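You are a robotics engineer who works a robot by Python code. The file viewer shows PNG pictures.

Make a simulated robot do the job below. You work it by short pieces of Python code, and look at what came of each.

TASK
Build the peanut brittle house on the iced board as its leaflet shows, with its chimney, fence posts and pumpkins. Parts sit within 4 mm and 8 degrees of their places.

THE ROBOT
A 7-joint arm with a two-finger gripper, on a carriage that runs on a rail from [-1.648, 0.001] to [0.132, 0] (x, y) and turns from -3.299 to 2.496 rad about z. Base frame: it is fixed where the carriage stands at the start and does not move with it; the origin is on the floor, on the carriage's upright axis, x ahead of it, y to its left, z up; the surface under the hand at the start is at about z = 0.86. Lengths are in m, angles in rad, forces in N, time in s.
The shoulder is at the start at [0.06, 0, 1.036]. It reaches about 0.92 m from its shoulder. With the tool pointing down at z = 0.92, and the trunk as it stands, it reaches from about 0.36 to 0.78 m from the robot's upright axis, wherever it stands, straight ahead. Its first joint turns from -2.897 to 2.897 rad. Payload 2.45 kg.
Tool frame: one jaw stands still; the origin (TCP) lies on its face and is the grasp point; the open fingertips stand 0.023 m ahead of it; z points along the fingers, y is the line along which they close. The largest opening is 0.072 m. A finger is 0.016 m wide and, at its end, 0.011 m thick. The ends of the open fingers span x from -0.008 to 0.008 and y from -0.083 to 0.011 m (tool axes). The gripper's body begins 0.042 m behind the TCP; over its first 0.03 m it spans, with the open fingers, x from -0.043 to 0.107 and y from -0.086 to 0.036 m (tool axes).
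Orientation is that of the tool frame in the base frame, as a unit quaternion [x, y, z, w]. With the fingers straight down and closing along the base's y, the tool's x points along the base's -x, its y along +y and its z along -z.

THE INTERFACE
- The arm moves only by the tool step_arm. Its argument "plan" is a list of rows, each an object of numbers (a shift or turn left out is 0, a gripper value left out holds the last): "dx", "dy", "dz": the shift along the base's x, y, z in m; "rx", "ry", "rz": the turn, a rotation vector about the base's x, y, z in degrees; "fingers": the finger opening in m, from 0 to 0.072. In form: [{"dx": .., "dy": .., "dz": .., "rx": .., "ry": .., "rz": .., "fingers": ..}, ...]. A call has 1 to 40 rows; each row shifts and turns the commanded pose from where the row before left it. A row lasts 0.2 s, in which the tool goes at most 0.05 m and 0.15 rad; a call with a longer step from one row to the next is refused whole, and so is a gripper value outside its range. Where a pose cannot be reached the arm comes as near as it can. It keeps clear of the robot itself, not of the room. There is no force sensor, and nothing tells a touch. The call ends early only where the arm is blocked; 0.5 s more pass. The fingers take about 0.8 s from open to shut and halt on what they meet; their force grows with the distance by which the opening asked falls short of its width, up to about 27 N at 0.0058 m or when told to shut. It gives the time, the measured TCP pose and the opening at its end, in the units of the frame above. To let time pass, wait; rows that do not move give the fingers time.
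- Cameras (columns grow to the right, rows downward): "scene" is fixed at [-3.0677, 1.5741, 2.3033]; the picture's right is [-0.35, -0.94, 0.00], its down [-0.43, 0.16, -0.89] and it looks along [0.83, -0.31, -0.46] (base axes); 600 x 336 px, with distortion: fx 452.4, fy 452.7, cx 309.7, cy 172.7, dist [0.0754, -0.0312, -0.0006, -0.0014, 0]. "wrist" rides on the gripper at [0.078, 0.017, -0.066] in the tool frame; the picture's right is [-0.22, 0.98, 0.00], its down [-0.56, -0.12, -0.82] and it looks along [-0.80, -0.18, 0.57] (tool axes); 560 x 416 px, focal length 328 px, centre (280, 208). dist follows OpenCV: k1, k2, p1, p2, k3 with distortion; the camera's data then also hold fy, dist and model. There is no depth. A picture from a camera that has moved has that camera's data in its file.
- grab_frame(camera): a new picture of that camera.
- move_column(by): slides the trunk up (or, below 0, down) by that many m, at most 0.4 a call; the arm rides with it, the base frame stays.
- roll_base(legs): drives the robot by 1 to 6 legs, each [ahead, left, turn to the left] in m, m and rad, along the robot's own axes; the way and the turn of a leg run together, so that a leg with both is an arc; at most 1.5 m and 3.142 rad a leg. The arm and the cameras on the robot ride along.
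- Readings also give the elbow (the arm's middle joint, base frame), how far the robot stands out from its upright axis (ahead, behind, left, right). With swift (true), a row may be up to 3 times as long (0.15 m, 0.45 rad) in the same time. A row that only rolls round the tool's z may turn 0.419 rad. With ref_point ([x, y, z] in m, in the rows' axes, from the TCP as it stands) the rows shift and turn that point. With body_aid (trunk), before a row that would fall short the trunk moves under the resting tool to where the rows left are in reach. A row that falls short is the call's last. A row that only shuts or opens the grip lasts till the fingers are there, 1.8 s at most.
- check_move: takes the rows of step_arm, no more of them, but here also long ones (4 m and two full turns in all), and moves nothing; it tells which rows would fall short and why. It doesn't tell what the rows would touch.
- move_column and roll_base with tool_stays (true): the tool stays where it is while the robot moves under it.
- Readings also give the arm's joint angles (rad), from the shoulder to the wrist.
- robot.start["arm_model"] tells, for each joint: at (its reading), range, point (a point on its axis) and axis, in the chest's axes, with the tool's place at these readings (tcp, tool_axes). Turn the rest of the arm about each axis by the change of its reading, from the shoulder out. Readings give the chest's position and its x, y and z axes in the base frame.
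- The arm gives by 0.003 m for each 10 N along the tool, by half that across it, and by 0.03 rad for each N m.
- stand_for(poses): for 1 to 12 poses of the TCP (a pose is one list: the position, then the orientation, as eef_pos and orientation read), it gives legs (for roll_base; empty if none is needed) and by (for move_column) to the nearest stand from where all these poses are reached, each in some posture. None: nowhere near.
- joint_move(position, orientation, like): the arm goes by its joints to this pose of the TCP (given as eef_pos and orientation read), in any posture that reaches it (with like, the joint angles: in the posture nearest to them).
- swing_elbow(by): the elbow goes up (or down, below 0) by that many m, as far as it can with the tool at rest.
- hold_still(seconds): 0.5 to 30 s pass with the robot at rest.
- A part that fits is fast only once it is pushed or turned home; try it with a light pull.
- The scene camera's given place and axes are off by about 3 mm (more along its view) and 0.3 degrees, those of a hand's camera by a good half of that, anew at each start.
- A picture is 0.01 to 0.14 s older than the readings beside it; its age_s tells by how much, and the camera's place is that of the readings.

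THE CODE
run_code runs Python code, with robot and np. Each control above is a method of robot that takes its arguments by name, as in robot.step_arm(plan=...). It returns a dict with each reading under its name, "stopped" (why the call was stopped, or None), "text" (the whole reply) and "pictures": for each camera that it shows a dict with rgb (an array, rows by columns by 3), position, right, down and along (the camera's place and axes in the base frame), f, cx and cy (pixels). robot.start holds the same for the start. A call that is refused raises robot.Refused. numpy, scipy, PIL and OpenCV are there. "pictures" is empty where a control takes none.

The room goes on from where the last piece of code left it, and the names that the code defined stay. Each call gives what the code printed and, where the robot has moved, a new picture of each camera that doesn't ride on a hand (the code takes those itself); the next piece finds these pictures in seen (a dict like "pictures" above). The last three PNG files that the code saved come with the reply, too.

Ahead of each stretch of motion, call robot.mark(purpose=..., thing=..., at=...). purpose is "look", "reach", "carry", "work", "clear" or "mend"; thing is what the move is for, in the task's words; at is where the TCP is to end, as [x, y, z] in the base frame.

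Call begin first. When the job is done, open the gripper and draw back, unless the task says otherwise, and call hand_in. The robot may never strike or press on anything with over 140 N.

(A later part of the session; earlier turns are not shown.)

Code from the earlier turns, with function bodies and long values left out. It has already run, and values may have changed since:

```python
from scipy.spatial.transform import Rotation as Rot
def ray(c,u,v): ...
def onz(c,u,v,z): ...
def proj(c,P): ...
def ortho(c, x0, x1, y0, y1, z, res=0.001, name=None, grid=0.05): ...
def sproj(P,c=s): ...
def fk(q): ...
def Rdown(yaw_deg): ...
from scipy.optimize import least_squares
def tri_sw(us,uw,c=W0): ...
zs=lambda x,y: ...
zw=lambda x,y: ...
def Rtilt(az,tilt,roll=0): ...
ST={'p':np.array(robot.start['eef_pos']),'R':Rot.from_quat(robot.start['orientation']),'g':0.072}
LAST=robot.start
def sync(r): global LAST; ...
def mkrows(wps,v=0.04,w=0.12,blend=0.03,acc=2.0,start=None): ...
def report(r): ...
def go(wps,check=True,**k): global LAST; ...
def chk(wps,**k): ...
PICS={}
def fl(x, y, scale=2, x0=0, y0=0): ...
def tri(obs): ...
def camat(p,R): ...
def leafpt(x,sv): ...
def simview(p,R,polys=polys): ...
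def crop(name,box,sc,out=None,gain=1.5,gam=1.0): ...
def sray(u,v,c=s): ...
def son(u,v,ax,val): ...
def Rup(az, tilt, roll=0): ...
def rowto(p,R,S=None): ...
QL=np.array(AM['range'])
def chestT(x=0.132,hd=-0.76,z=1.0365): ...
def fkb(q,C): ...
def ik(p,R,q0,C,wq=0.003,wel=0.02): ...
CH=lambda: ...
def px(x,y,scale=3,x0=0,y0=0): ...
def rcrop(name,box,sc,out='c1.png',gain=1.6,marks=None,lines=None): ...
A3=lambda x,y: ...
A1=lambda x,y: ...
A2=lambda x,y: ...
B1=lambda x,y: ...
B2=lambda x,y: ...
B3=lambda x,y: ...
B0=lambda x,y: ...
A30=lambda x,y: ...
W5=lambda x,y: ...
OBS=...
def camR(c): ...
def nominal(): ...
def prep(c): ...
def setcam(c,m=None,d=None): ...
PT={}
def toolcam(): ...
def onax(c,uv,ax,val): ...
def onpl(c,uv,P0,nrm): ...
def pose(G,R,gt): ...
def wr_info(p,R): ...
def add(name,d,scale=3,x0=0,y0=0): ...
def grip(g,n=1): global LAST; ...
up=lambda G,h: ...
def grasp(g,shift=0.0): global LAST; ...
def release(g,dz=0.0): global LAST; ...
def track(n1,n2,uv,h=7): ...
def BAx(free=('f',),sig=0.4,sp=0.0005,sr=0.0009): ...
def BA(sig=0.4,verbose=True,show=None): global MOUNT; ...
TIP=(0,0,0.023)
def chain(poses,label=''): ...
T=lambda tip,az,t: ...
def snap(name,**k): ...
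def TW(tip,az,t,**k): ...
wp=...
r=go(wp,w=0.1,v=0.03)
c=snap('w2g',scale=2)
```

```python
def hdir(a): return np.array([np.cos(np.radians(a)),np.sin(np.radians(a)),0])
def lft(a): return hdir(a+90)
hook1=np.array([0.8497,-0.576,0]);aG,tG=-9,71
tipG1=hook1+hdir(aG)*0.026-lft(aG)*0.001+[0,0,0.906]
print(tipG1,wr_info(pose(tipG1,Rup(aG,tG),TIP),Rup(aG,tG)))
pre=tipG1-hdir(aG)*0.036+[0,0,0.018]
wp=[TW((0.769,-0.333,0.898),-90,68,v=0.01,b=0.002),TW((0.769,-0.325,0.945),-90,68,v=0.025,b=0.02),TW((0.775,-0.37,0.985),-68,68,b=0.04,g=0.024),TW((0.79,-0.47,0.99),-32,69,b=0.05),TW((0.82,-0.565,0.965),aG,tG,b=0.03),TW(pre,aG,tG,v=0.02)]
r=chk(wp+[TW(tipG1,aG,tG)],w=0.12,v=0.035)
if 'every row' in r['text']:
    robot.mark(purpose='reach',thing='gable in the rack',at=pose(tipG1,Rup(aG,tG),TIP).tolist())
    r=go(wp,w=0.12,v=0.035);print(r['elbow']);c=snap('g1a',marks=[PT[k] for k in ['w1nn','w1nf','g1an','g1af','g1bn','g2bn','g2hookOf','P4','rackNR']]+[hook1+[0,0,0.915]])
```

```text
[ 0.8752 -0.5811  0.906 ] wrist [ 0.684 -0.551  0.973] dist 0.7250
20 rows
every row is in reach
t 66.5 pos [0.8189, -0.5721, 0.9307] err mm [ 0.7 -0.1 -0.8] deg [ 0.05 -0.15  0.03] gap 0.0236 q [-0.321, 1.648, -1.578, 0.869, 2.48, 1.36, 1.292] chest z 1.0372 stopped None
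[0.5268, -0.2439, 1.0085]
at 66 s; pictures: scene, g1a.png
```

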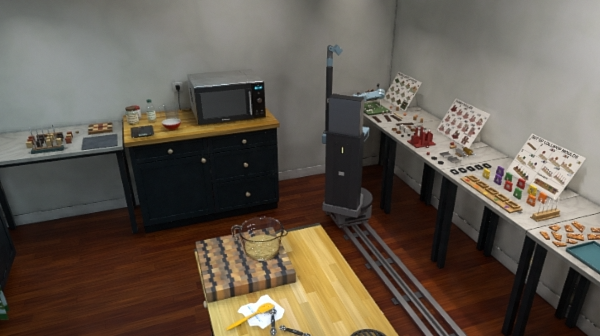

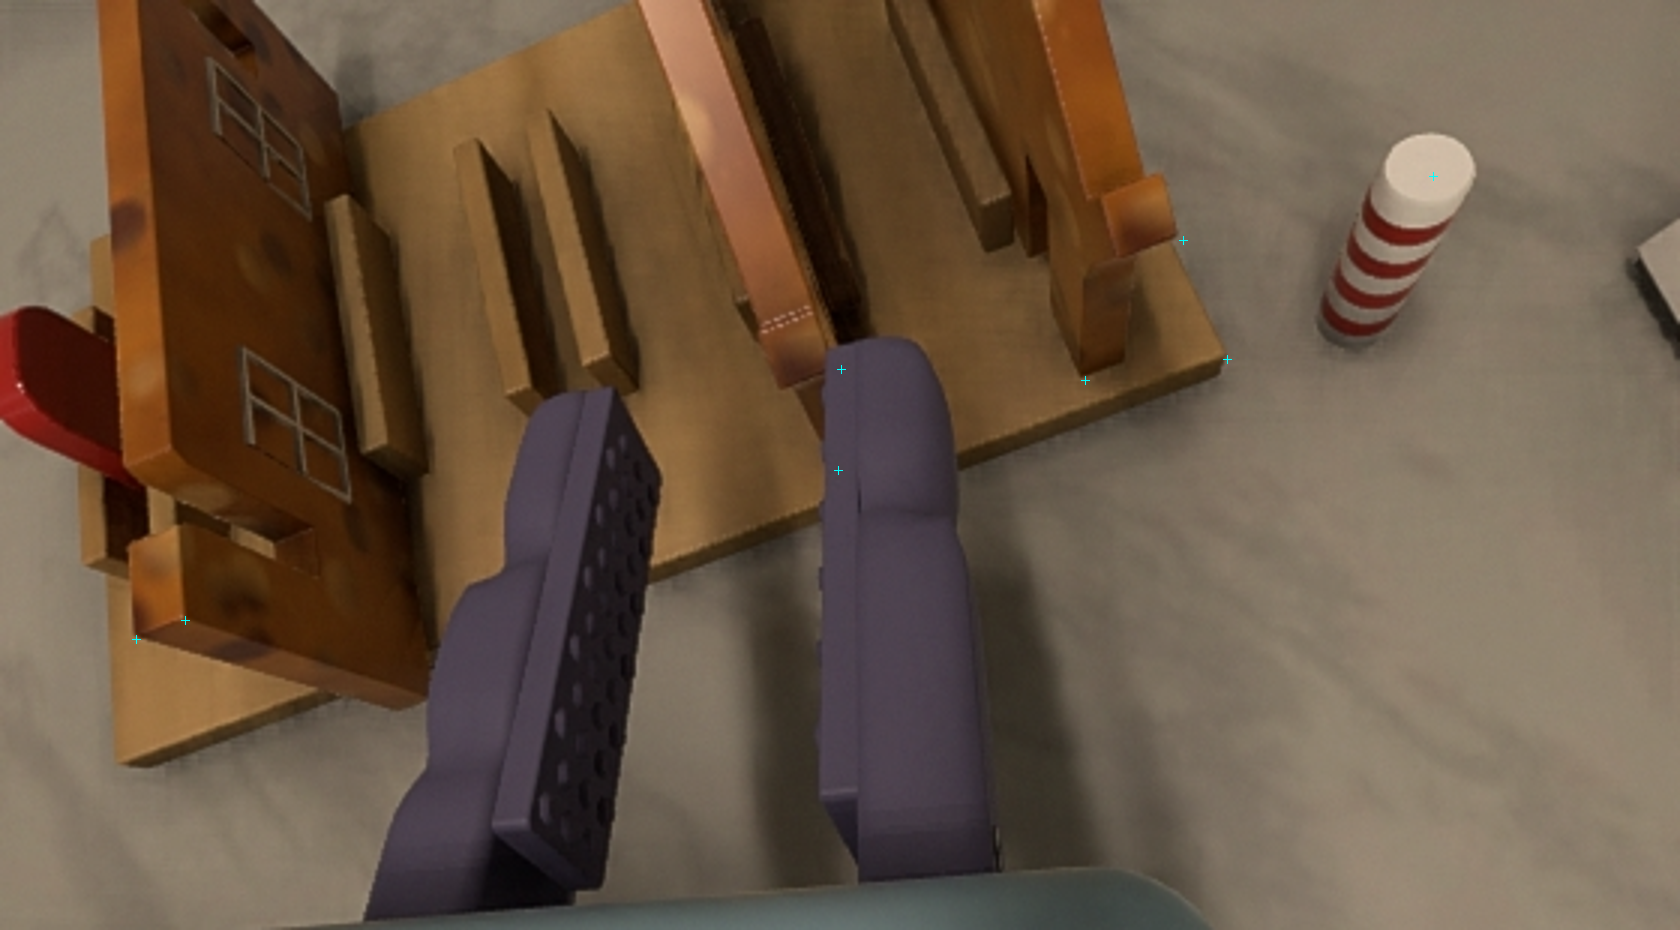

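```python
add('g1a',{'P4':(1430,166),'g2hookOf':(1178,235),'g2hookOn':(1120,257),'g2hookTn':(1103,195),'g2hookTf':(1164,174),'g2bn':(1083,376),'g2bf':(1125,362),'w1nn':(134,635),'w1nf':(183,615),'w1bn':(401,709),'rackNR':(1224,356),'rackNL':(115,763),'leafL':(1637,250),'g1hookOn':(781,387)})
add('w2a',{'g1hookOn':(1116,294),'g1hookOf':(1181,283)});add('w2b',{'g1hookOn':(809,414),'g1hookOf':(870,407),'g2bn':(1005,383),'w1nn':(190,513),'w1nf':(234,509),'rackNL':(142,512)},2)
add('w2d',{'g1hookOn':(780,362),'g1hookOf':(817,357),'g2hookOn':(1023,330),'g2hookOf':(1063,323),'rackNL':(274,458),'rackNR':(1028,361),'g2bn':(932,352),'g1bn':(756,375)},2)
BA(verbose=False,show=['g1a','w2a','w2b','w2d','g1hookOn','g1hookOf','g2hookOf','g2hookOn','g2hookTf','g1bn','g1bf','g1af','g2bf','P4','rackNL','rackNLb','rackNR','w1nn','w1nf','w1ff'])
c=PICS['g1a'];print('true-cmd',c['ptrue']-ST['p'])
print([c['Rtrue'].inv().apply(PT[k]-c['ptrue']) for k in ('g1hookOf','g1hookOn')])
```

```text
mount mm [0.12 0.32 0.8 ] deg [ 0.14 -0.01 -0.06] sd [0.45 0.33 0.47] [0.06 0.05 0.06] cost 134.9 n 279
g1a [-0.4 -0.2  0.2] [-0.01  0.01  0.01]
w2a [ 0.9  0.5 -0.4] [ 0.03  0.03 -0.03]
w2b [0.3 0.4 0. ] [-0.01  0.02  0.01]
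w2d [-0.3 -0.4 -1. ] [-0.02 -0.01 -0.01]
rackNL [ 0.8449 -0.4174  0.8671] [1.1 0.7 0.5 0.  1.2 0.7 1.  0.8 0.4 0.3]
rackNR [ 0.8585 -0.6354  0.868 ] [0.2 0.4 0.4 0.3 0.6]
w1ff [ 0.9874 -0.477   0.9227] [0.1 0.1 0.1]
w1nn [ 0.8387 -0.4791  0.9233] [1.1 0.6 0.5 1.  0.6 0.3 0.3]
w1nf [ 0.8391 -0.4866  0.9234] [0.2 0.3 1.  0.2 0.5 0.1 0.3]
g1af [ 0.9187 -0.571   0.9559] [0.2 0.2 0.2]
g1bn [ 0.8598 -0.5675  0.8688] [0.2 0.  0.3 0.1 0.1]
g1bf [ 0.8597 -0.5751  0.869 ] [0.1 0.4 0.1 0.3]
g2bf [ 0.8626 -0.6198  0.8693] [0.1 0.2 0.7 0.1 0.4]
g2hookTf [ 0.8587 -0.6201  0.9195] [0.1 0.7 0.4 0.6]
g2hookOf [ 0.8527 -0.6205  0.915 ] [0.5 0.5 0.8 0.1 0.4]
g2hookOn [ 0.8522 -0.6133  0.915 ] [0.6 0.9 0.3 0.5 0.6]
P4 [ 0.8617 -0.6599  0.8981] [0.5 0.3 0.4 0.7 0.5]
rackNLb [ 0.8453 -0.4173  0.8609] [0.1 0.2 0.5]
g1hookOn [ 0.8495 -0.568   0.9147] [0.3 0.  0.5 0.3]
g1hookOf [ 0.8499 -0.5756  0.9148] [0.1 0.3 0.7]
true-cmd [ 0.0004 -0.0002 -0.001 ]
[array([-0.0046, -0.0016,  0.0349]), array([-0.0053, -0.0091,  0.0334])]
at 66 s; pictures: none, as the robot has not moved
```

```python
go([TW(tipG1,aG,tG,v=0.012)])
c=snap('g1b',scale=2,marks=[PT[k] for k in ['rackNL','rackNR','w1nn','g2hookOf','g1hookOn','g1hookOf','g1an','P4']])
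r=grasp(0.0095,0.001)
c=snap('g1c',scale=2,marks=[PT[k] for k in ['rackNL','rackNR','w1nn','g2hookOf','g1hookOn','g1hookOf','g1an','P4']])
```

```text
t 67.8 pos [0.8537, -0.5793, 0.9134] err mm [-0.  -1.6 -0.1] deg [ 0.21 -0.16  0.  ] gap 0.0236 q [-0.195, 1.651, -1.517, 0.517, 2.501, 1.079, 1.417] chest z 1.0372 stopped None
t 68.5 pos [0.8539, -0.5767, 0.9127] err mm [-0.  -0.  -0.8] deg [ 0.14 -0.15  0.09] gap 0.0116 q [-0.197, 1.651, -1.517, 0.52, 2.501, 1.086, 1.412] chest z 1.0372 stopped None
at 68 s; pictures: scene, g1b.png, g1c.png
```

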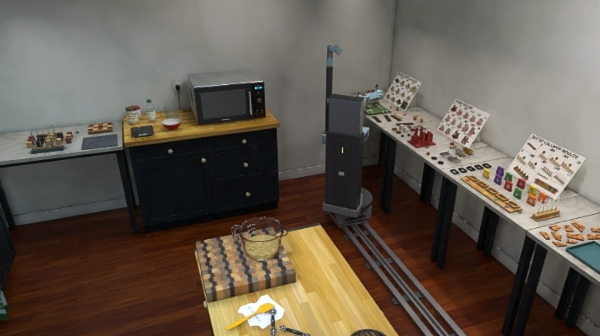

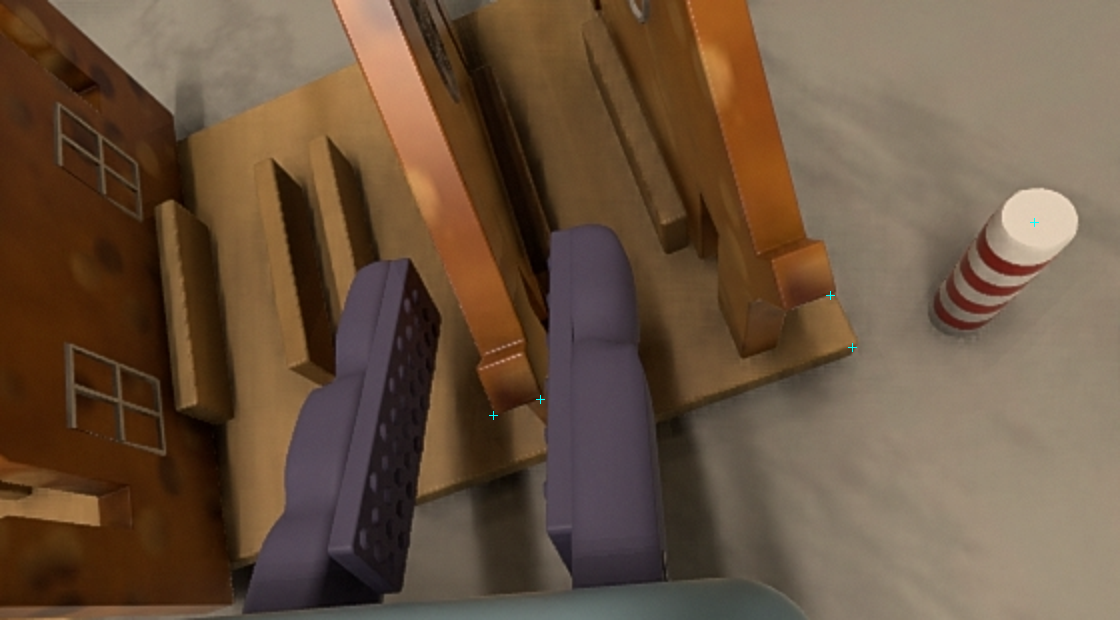

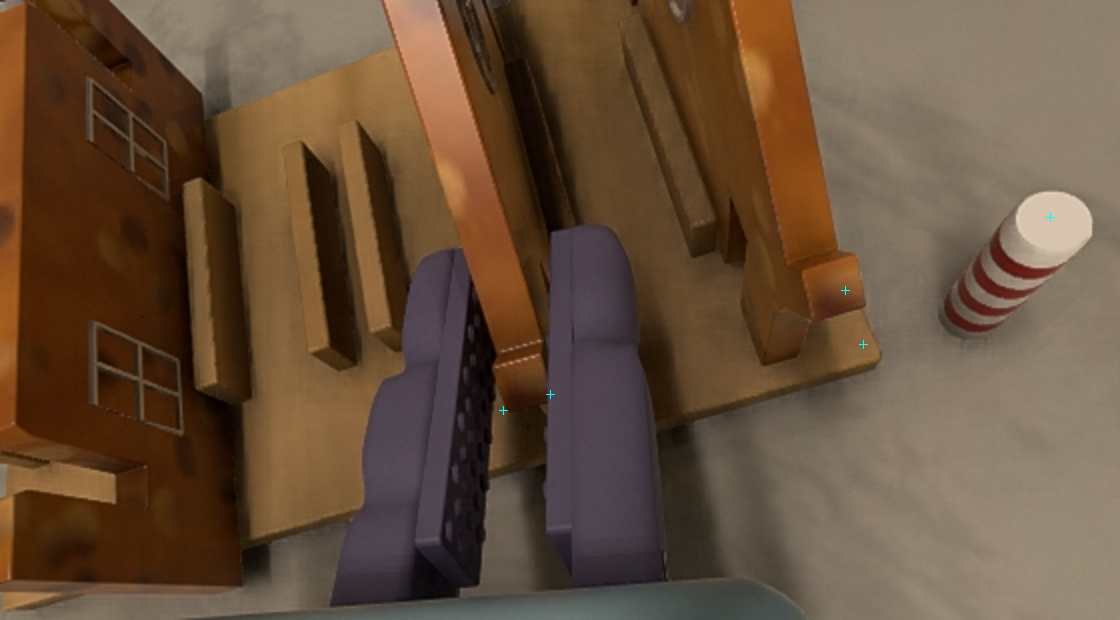

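```python
r=grip(0.002,3)
c=snap('g1d',scale=2,marks=[PT[k] for k in ['rackNL','rackNR','w1nn','g2hookOf','g1hookOn','g1hookOf','g1an','P4']])
```

```text
t 69.4 pos [0.8533, -0.578, 0.914] err mm [-0.6 -1.3  0.5] deg [ 0.14 -0.15  0.09] gap 0.0079 q [-0.192, 1.651, -1.517, 0.513, 2.501, 1.082, 1.412] chest z 1.0372 stopped None
at 70 s; pictures: scene, g1d.png
```

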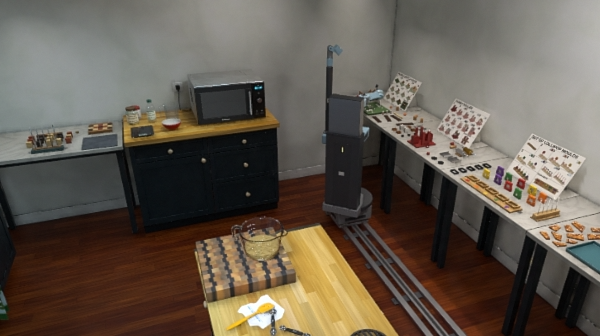

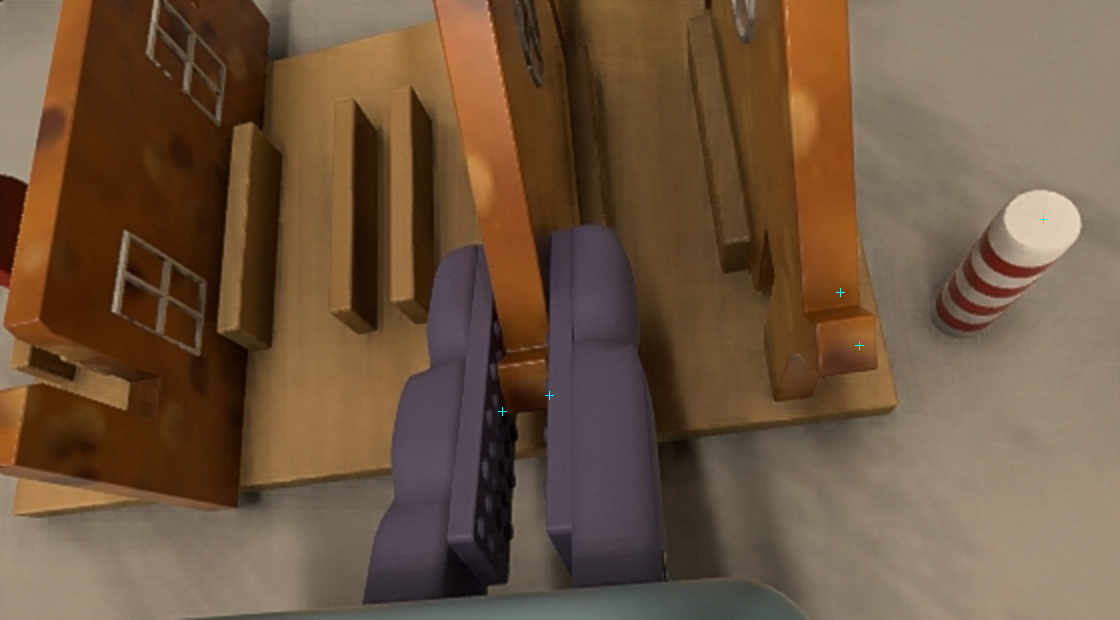

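```python
robot.mark(purpose='work',thing='rack, slid a little so the far gable is in reach',at=(ST['p']+lft(aG)*0.022).tolist())
p0=ST['p'].copy()
go([dict(p=p0+lft(aG)*0.022,v=0.008)])
c=snap('g1e',scale=2,marks=[PT['P4']])
robot.mark(purpose='carry',thing='gable, to within reach',at=[0.845,-0.30,0.907])
p1=ST['p'].copy()
go([dict(p=p1-lft(aG)*0.001-hdir(aG)*0.004+[0,0,0.018],v=0.01,b=0.008),dict(p=p1-hdir(aG)*0.025+[0,0,0.045],v=0.025)])
c=snap('g1f',marks=[PT['P4']])
```

```text
t 71.2 pos [0.857, -0.5567, 0.913] err mm [-0.3 -1.8 -0.5] deg [-0.1  -0.04  0.05] gap 0.0079 q [-0.304, 1.648, -1.508, 0.705, 2.496, 1.168, 1.347] chest z 1.0372 stopped None
t 72.6 pos [0.8344, -0.5525, 0.9576] err mm [ 1.7 -1.5 -0.9] deg [-0.02 -0.14  0.12] gap 0.0079 q [-0.375, 1.583, -1.525, 0.913, 2.4, 1.349, 1.295] chest z 1.0372 stopped None
at 73 s; pictures: scene, g1e.png, g1f.png
```

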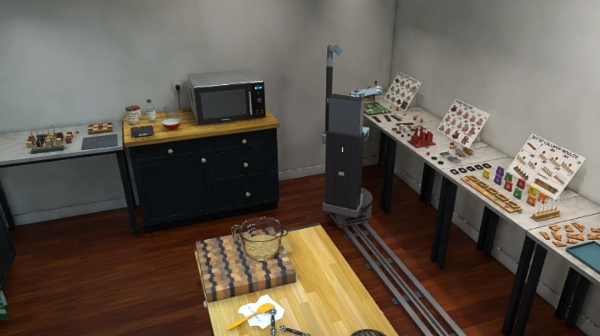

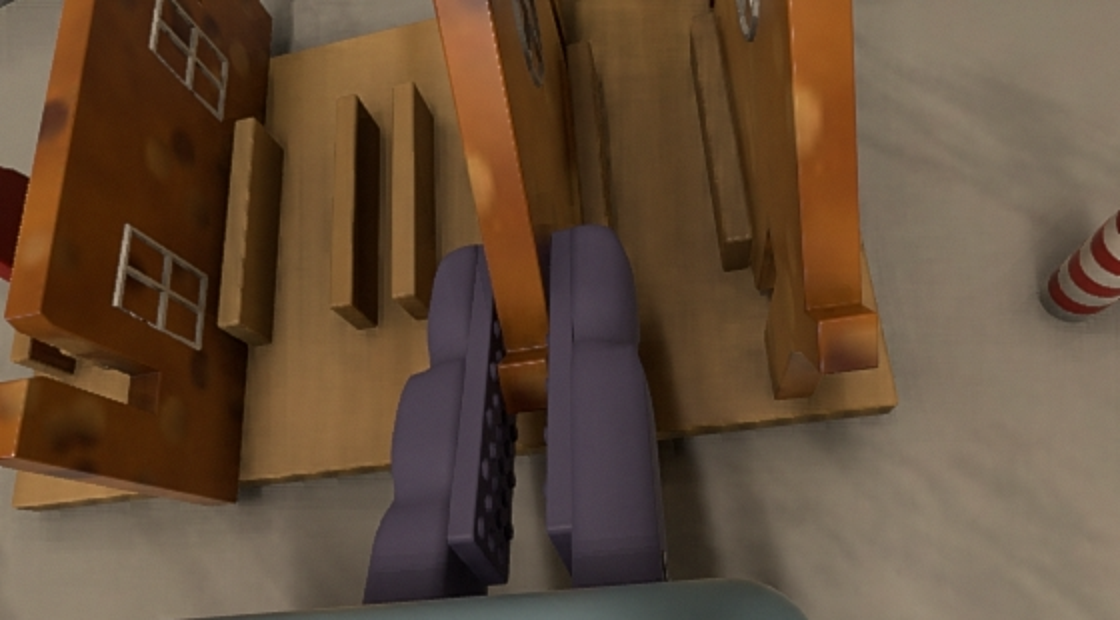

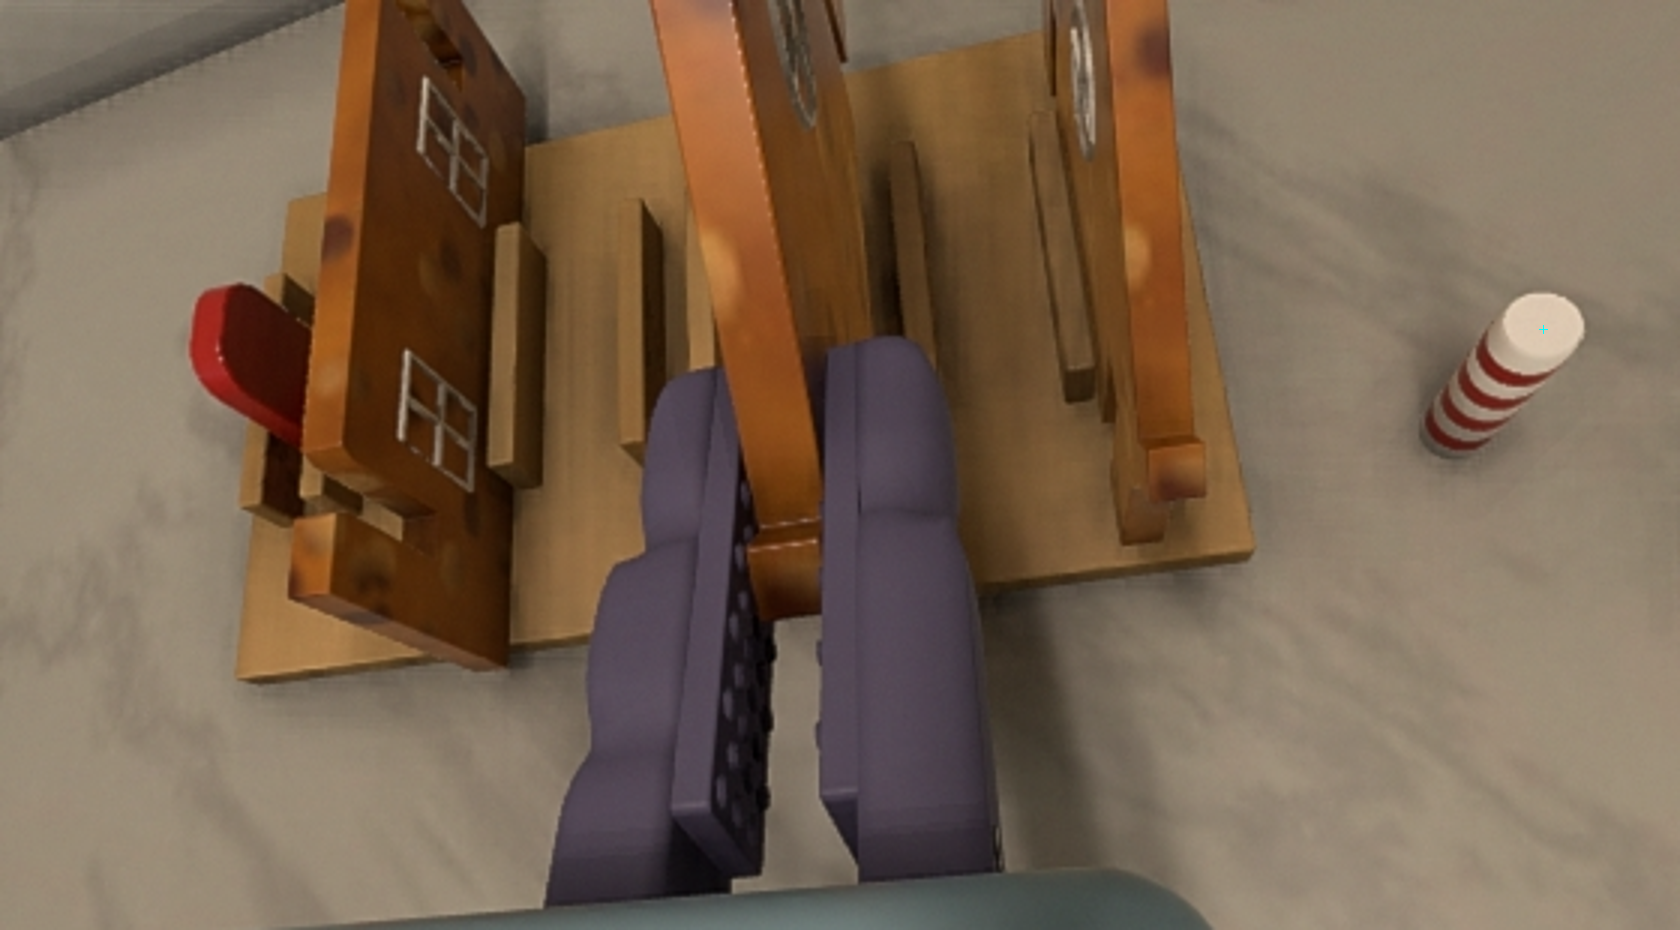

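```python
c=PICS['g1f']
nl=onax(c,px(236,676),2,0.8675);nr=onax(c,px(1255,549),2,0.8675)
def rackpose(nl,nr):
    d=nl-nr;phi=np.degrees(np.arctan2(d[1],d[0]))-90;return phi,(nl+nr)/2+hdir(phi)*0.065
RK0=rackpose(PT['rackNL'],PT['rackNR']);RK1=rackpose(nl,nr);print(nl,nr,RK0,RK1)
print('g2 hook',onax(c,px(1205,495),2,0.915),onax(c,px(1151,501),2,0.915),'g2 foot',onax(c,px(1122,545),2,0.869),onax(c,px(1163,540),2,0.869))
wp=[TW((0.845,-0.545,1.005),aG,tG,b=0.03),TW((0.812,-0.44,1.01),-40,tG,b=0.05),TW((0.809,-0.34,0.99),-75,tG,b=0.04),TW((0.809,-0.305,0.955),-90,tG,b=0.015),TW((0.809,-0.305,0.925),-90,tG,v=0.02)]
r=chk(wp,w=0.11,v=0.033)
if 'every row' in r['text']:
    r=go(wp,w=0.11,v=0.033);print(r['elbow']);c=snap('g1g',scale=2,marks=[PT['sock1'],PT['ringF'],nl])
```

```text
[ 0.8836 -0.4008  0.8675] [ 0.8487 -0.617   0.8675] (np.float64(3.5705629875674276), array([ 0.9166, -0.5223,  0.8675])) (np.float64(-9.172605300828678), array([ 0.9303, -0.5193,  0.8675]))
g2 hook [ 0.8447 -0.5997  0.915 ] [ 0.8461 -0.5925  0.915 ] g2 foot [ 0.856  -0.5942  0.869 ] [ 0.8547 -0.6016  0.869 ]
18 rows
every row is in reach
t 76.7 pos [0.8098, -0.2858, 0.9323] err mm [ 0.8 -2.5 -0.2] deg [0.16 0.05 0.07] gap 0.0079 q [-0.939, 1.183, -0.613, 1.234, 2.552, -1.096, 2.417] chest z 1.0347 stopped None
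[0.5563, 0.0094, 1.16]
at 77 s; pictures: scene, g1g.png
```

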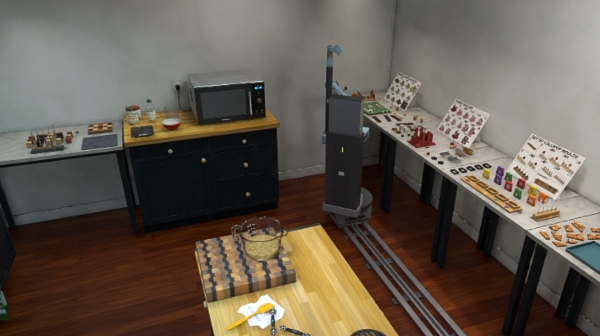

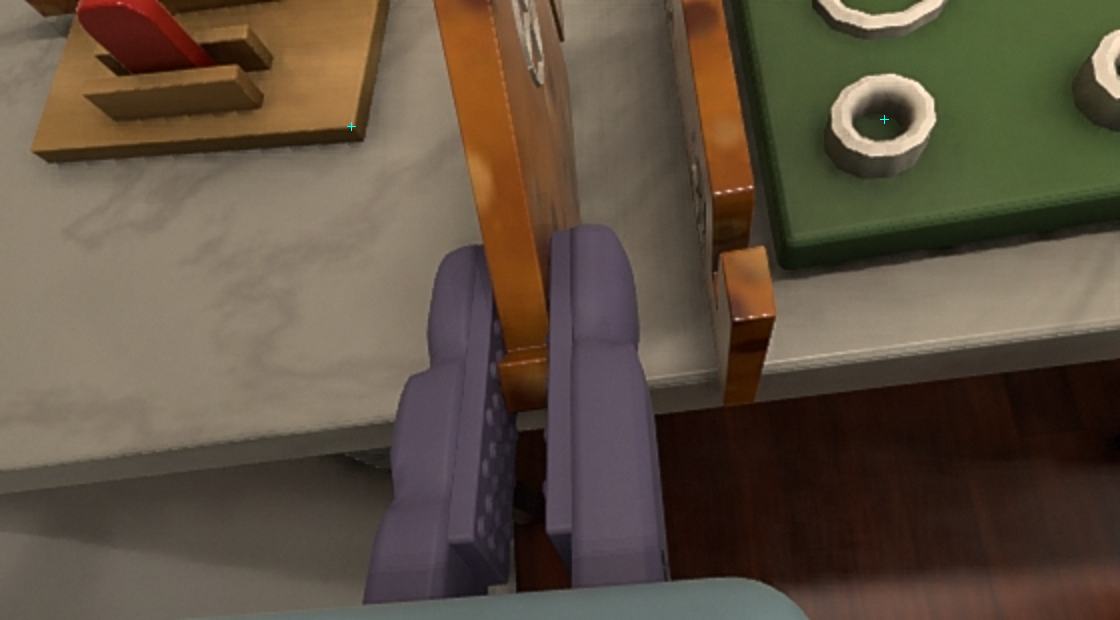

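```python
go([TW((0.809,-0.305,0.8993),-90,tG,v=0.01)])
robot.mark(purpose='clear',thing='gable',at=[0.806,-0.26,0.95])
release(0.02)
c=snap('g1h',scale=2)
hook2=np.array([0.8447,-0.5997,0])
for a,t,l in [(-9,72,0.026),(-12,72,0.026),(-14,71,0.026),(-16,71,0.026)]:
    tp=hook2+hdir(a)*l-lft(a)*0.001+[0,0,0.906];print(a,t,wr_info(pose(tp,Rup(a,t),TIP),Rup(a,t)))
```

```text
t 77.8 pos [0.809, -0.2845, 0.9061] err mm [ 0.  -1.2 -0.7] deg [0.05 0.03 0.18] gap 0.0079 q [-0.937, 1.229, -0.609, 1.222, 2.552, -1.086, 2.443] chest z 1.0348 stopped None
t 78.4 pos [0.809, -0.2846, 0.9064] err mm [ 0.  -1.3 -0.4] deg [0.05 0.03 0.18] gap 0.0198 q [-0.935, 1.229, -0.609, 1.222, 2.552, -1.086, 2.443] chest z 1.0348 stopped None
-9 72 wrist [ 0.678 -0.574  0.969] dist 0.7377
-12 72 wrist [ 0.68  -0.566  0.969] dist 0.7325
-14 71 wrist [ 0.682 -0.56   0.973] dist 0.7300
-16 71 wrist [ 0.683 -0.555  0.973] dist 0.7270
at 78 s; pictures: scene, g1h.png
```

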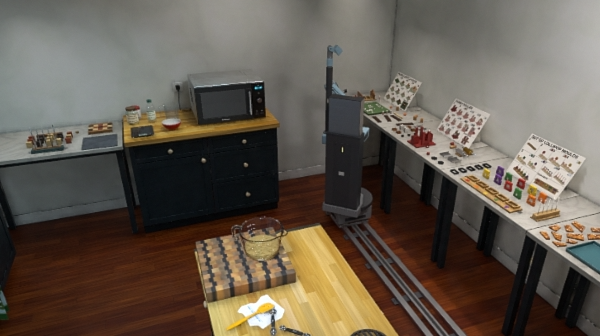

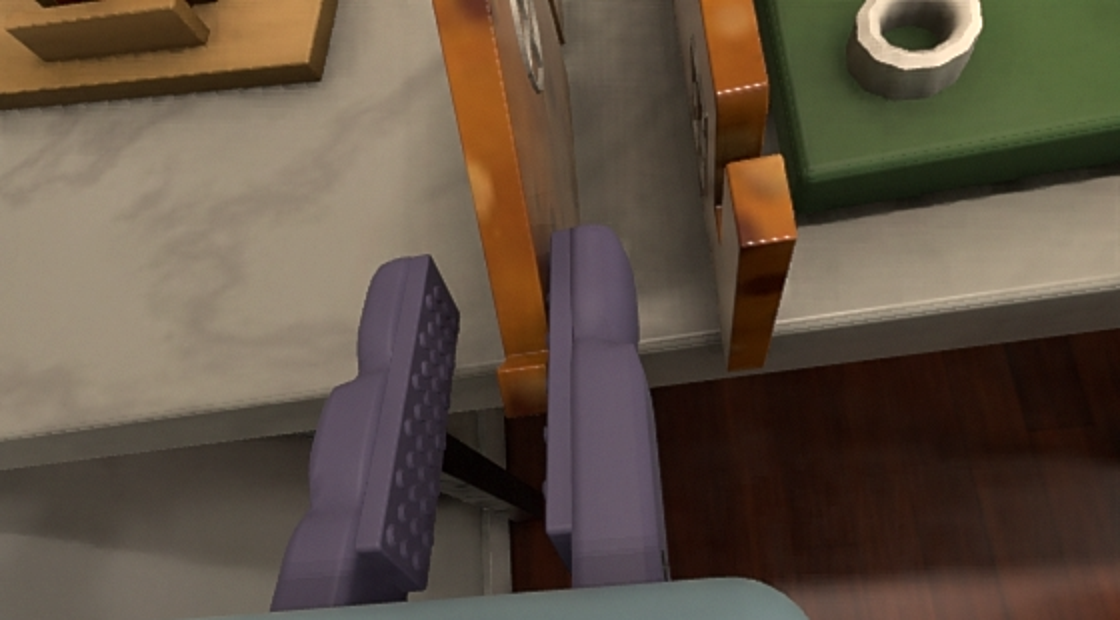

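```python
aG2=-16
tipG2=hook2+hdir(aG2)*0.026-lft(aG2)*0.001+[0,0,0.906]
pre=tipG2-hdir(aG2)*0.034+[0,0,0.016]
wp=[TW((0.806,-0.304,0.9005),-90,tG,v=0.01,b=0.002),TW((0.806,-0.292,0.95),-90,tG,v=0.025,b=0.02),TW((0.806,-0.305,1.0),-86,tG,b=0.025),TW((0.81,-0.38,1.01),-62,tG,b=0.04,g=0.023),TW((0.812,-0.49,1.0),-32,tG,b=0.05),TW((0.822,-0.585,0.965),aG2,tG,b=0.03),TW(pre,aG2,tG,v=0.02)]
r=chk(wp+[TW(tipG2,aG2,tG)],w=0.12,v=0.035)
if 'every row' in r['text']:
    robot.mark(purpose='reach',thing='far gable in the rack',at=pose(tipG2,Rup(aG2,tG),TIP).tolist())
    r=go(wp,w=0.12,v=0.035);print(r['elbow']);c=snap('g2a',marks=[PT['P4'],hook2+[0,0,0.915],nl,nr])
```

```text
20 rows
every row is in reach
t 83.2 pos [0.8155, -0.5949, 0.9285] err mm [-0.3 -2.4 -1. ] deg [ 0.05 -0.02  0.08] gap 0.0225 q [0.41, 1.489, 1.162, 0.852, -0.506, 0.138, 2.323] chest z 1.0361 stopped None
[0.3675, -0.4009, 1.0534]
at 83 s; pictures: scene, g2a.png
```

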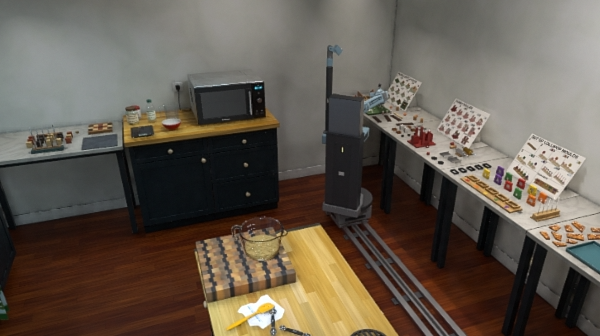

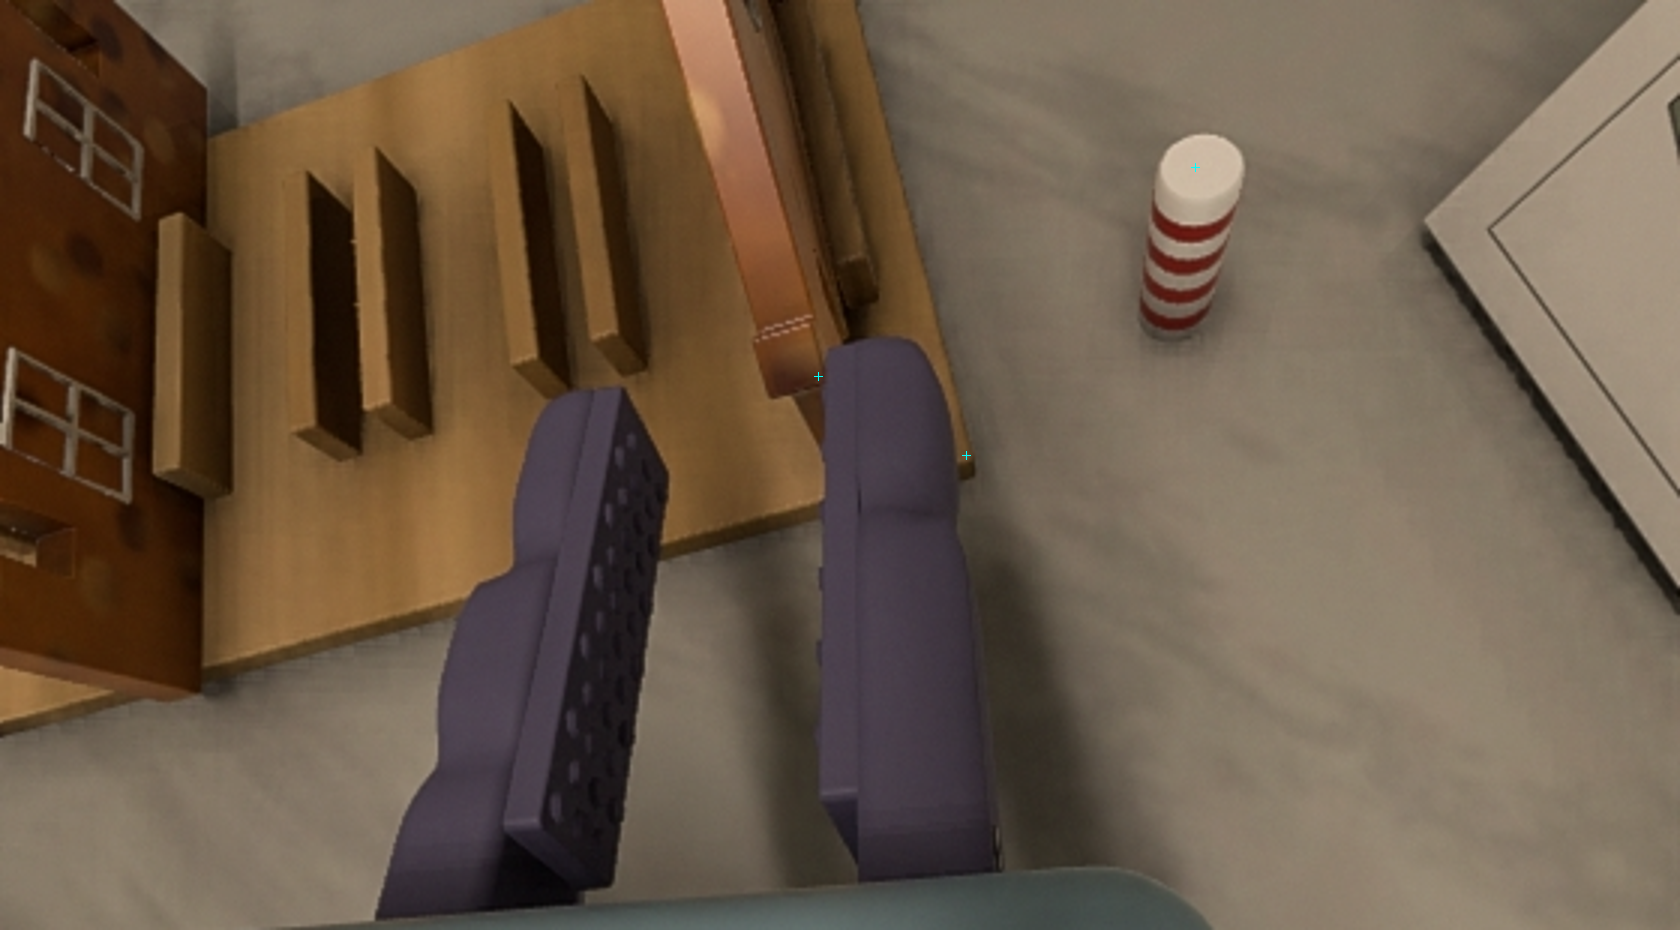

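```python
SK=np.array([0.525,-0.483,0.975])
def segd(a,b,P):
    t=np.clip((P-a)@(b-a)/((b-a)@(b-a)),0,1);return np.linalg.norm(a+t*(b-a)-P)
def armclear(q,P=SK):
    p,R,pts=fkb(np.array(q),CH());w_=pts[5];a=pts[4];a0=w_+(a-w_)/np.linalg.norm(a-w_)*0.324
    return 'forearm axis to point %.3f, elbow %s wrist %s'%(segd(a0,w_,P),pts[3].round(3),w_.round(3))
def ik3(p,R,q0,q3=None):
    C=CH();Rm=R.as_matrix();q0=np.array(q0,float)
    def f(q):
        pp,RR,_=fkb(q,C);return np.r_[(pp-p)*5,Rot.from_matrix(RR@Rm.T).as_rotvec(),0.002*(q-q0),0.1*(q[2]-(q0[2] if q3 is None else q3))]
    r=least_squares(f,np.clip(q0,QL[:,0]+1e-3,QL[:,1]-1e-3),bounds=(QL[:,0],QL[:,1]));return r.x
q=LAST['joint angles'];print(armclear(q))
for lab,tp,a in [('grasp',tipG2,aG2),('end',tipG2+[-0.03,-0.005,0],-6),('end2',tipG2+[-0.03,0.0,0],-10)]:
  for q3 in (1.16,0.5,0.0,-0.5):
    qq=ik3(pose(tp,Rup(a,tG),TIP),Rup(a,tG),q,q3);print(lab,qq.round(2),armclear(qq))
```

```text
forearm axis to point 0.049, elbow [ 0.366 -0.4    1.054] wrist [ 0.65  -0.547  0.987]
grasp [ 0.24  1.57  1.16  0.49 -0.27  0.32  1.98] forearm axis to point 0.036, elbow [ 0.425 -0.361  1.021] wrist [ 0.683 -0.555  0.973]
grasp [0.14 1.47 0.5  0.49 0.86 0.41 1.42] forearm axis to point 0.065, elbow [ 0.442 -0.347  1.045] wrist [ 0.683 -0.555  0.973]
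grasp [0.04 1.44 0.   0.49 1.4  0.55 1.28] forearm axis to point 0.083, elbow [ 0.46  -0.33   1.051] wrist [ 0.683 -0.555  0.973]
grasp [-0.07  1.47 -0.5   0.49  1.8   0.71  1.29] forearm axis to point 0.095, elbow [ 0.477 -0.313  1.045] wrist [ 0.683 -0.555  0.973]
end [ 0.28  1.58  1.16  0.42 -0.14  0.63  1.63] forearm axis to point 0.030, elbow [ 0.41  -0.372  1.016] wrist [ 0.647 -0.593  0.973]
end [0.2  1.49 0.5  0.42 0.7  0.71 1.35] forearm axis to point 0.045, elbow [ 0.424 -0.362  1.034] wrist [ 0.647 -0.593  0.973]
end [0.11 1.47 0.   0.42 1.21 0.83 1.24] forearm axis to point 0.053, elbow [ 0.438 -0.351  1.039] wrist [ 0.647 -0.593  0.973]
end [ 0.02  1.49 -0.5   0.42  1.65  0.97  1.22] forearm axis to point 0.059, elbow [ 0.452 -0.338  1.034] wrist [ 0.647 -0.593  0.973]
end2 [ 0.35  1.55  1.16  0.64 -0.13  0.39  1.76] forearm axis to point 0.037, elbow [ 0.387 -0.388  1.031] wrist [ 0.649 -0.574  0.973]
end2 [0.23 1.41 0.5  0.64 0.95 0.53 1.21] forearm axis to point 0.058, elbow [ 0.415 -0.368  1.068] wrist [ 0.649 -0.574  0.973]
end2 [0.09 1.38 0.   0.64 1.42 0.72 1.08] forearm axis to point 0.070, elbow [ 0.443 -0.344  1.077] wrist [ 0.649 -0.574  0.973]
end2 [-0.04  1.41 -0.5   0.64  1.79  0.92  1.09] forearm axis to point 0.079, elbow [ 0.469 -0.319  1.068] wrist [ 0.649 -0.574  0.973]
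at 83 s; pictures: none, as the robot has not moved
```

```python
r=robot.swing_elbow(by=0.09);LAST=r;report(r);print(r['elbow'],armclear(r['joint angles']))
c=snap('g2b',scale=2,marks=[PT['P4'],hook2+[0,0,0.915]])
```

```text
t 86.6 pos [0.8159, -0.5934, 0.9284] err mm [ 0.1 -0.9 -1.1] deg [ 0.12 -0.03 -0.01] gap 0.0225 q [0.178, 1.279, 0.316, 0.852, 1.525, 0.45, 0.883] chest z 1.0358 stopped None
[0.424, -0.3536, 1.1166] forearm axis to point 0.085, elbow [ 0.422 -0.354  1.118] wrist [ 0.652 -0.546  0.988]
at 87 s; pictures: scene, g2b.png
```

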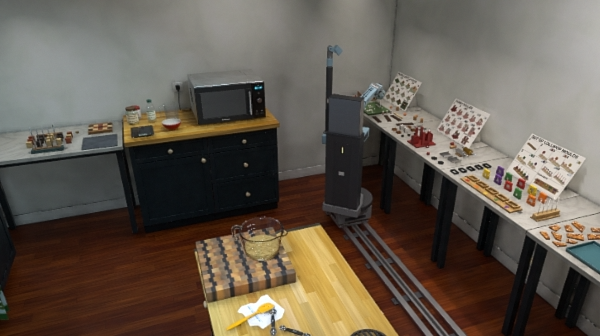

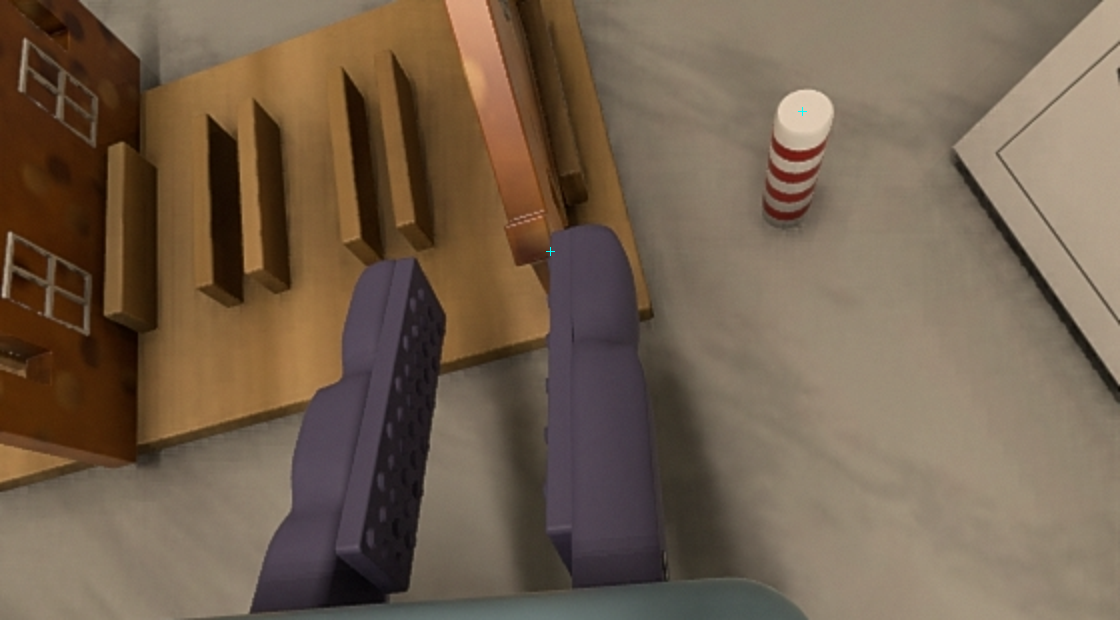

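```python
def intool(c,P): return c['Rtrue'].inv().apply(np.array(P)-c['ptrue'])
for n,uv,sc in [('g2a',(769,399),3),('g2b',(515,265),2)]:
    c=PICS[n];P=onax(c,px(*uv,sc),2,0.915);print(P,intool(c,P),intool(c,PT['P4']),intool(c,onax(c,px(*( (1203,165) if n=='g2a' else (806,110)),sc),2,0.898)))
go([TW(tipG2-lft(aG2)*0.0003,aG2,tG,v=0.012)])
print(armclear(LAST['joint angles']))
c=snap('g2c',scale=2,marks=[PT['P4'],hook2+[0,0,0.915]])
```

```text
[ 0.8444 -0.5929  0.915 ] [-0.0037 -0.01    0.0299] [-0.0083  0.0496  0.0686] [-0.0083  0.0507  0.0686]
[ 0.845  -0.5925  0.915 ] [-0.0038 -0.0096  0.0301] [-0.0084  0.0506  0.0684] [-0.0085  0.0515  0.0685]
t 87.9 pos [0.8485, -0.6031, 0.914] err mm [ 0.1 -1.   0.5] deg [ 0.05  0.15 -0.08] gap 0.0225 q [0.059, 1.454, 0.103, 0.461, 1.267, 0.525, 1.339] chest z 1.0359 stopped None
forearm axis to point 0.079, elbow [ 0.458 -0.333  1.045] wrist [ 0.685 -0.556  0.973]
at 88 s; pictures: scene, g2c.png
```

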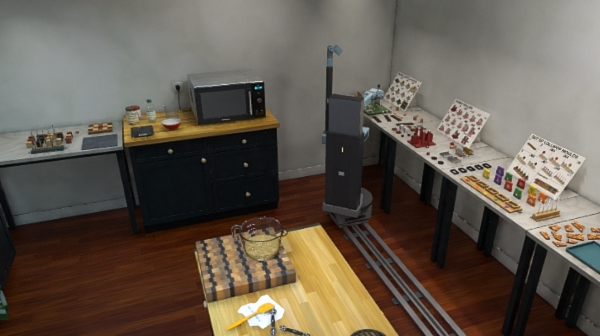

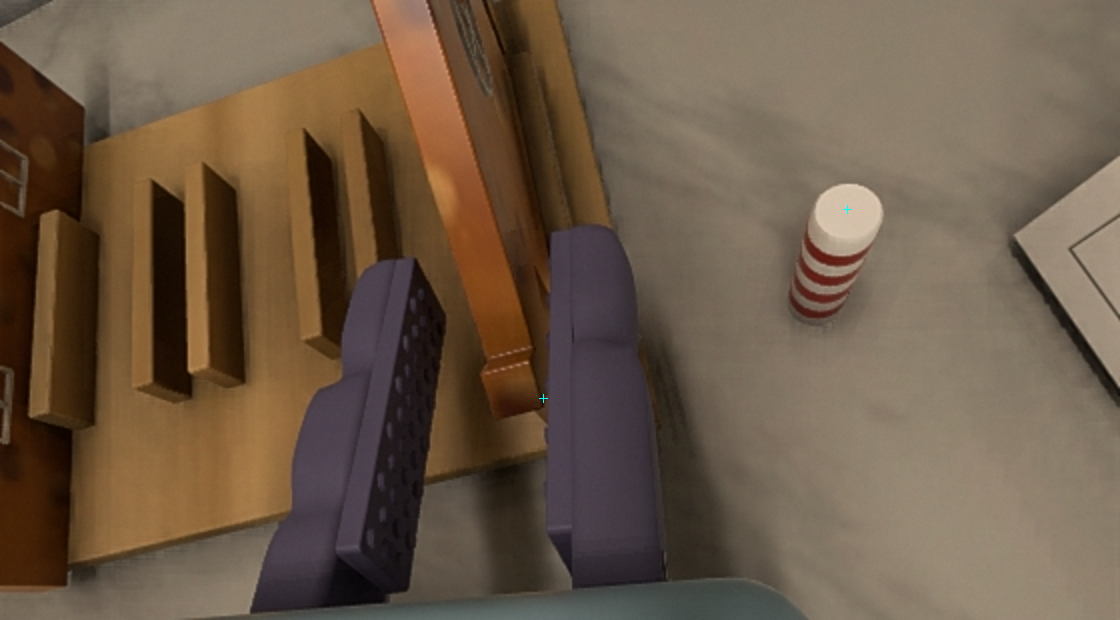

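```python
r=grasp(0.002,0.001);r=robot.step_arm(plan=[dict(dx=0.0)]);LAST=r
c=snap('g2d',scale=2,marks=[PT['P4']]);print(r['finger_gap'])
if r['finger_gap']<0.009:
    t0=ST['p']+ST['R'].apply(TIP)
    robot.mark(purpose='carry',thing='far gable, out of the rack',at=pose(t0+[-0.03,0.01,0.05],Rup(-8,tG),TIP).tolist())
    go([TW(t0+[-0.016,0.005,0.0],-7,tG,v=0.006,b=0.003),TW(t0+[-0.022,0.005,0.018],-8,tG,v=0.01,b=0.008),TW(t0+[-0.03,0.012,0.05],-9,tG,v=0.025)],w=0.06)
    print(armclear(LAST['joint angles']))
    c=snap('g2e',marks=[PT['P4']])
```

```text
t 88.7 pos [0.8487, -0.6028, 0.9133] err mm [-0.  -1.6 -0.2] deg [ 0.09 -0.02 -0.17] gap 0.0079 q [0.061, 1.45, 0.11, 0.469, 1.272, 0.522, 1.328] chest z 1.0359 stopped None
0.0079
t 91.5 pos [0.817, -0.593, 0.9616] err mm [-1.1 -1.2 -1.9] deg [-0.12  0.03 -0.1 ] gap 0.0079 q [0.141, 1.264, 0.176, 0.749, 1.274, 0.656, 1.115] chest z 1.0359 stopped None
forearm axis to point 0.107, elbow [ 0.429 -0.347  1.122] wrist [ 0.65  -0.565  1.021]
at 92 s; pictures: scene, g2d.png, g2e.png
```

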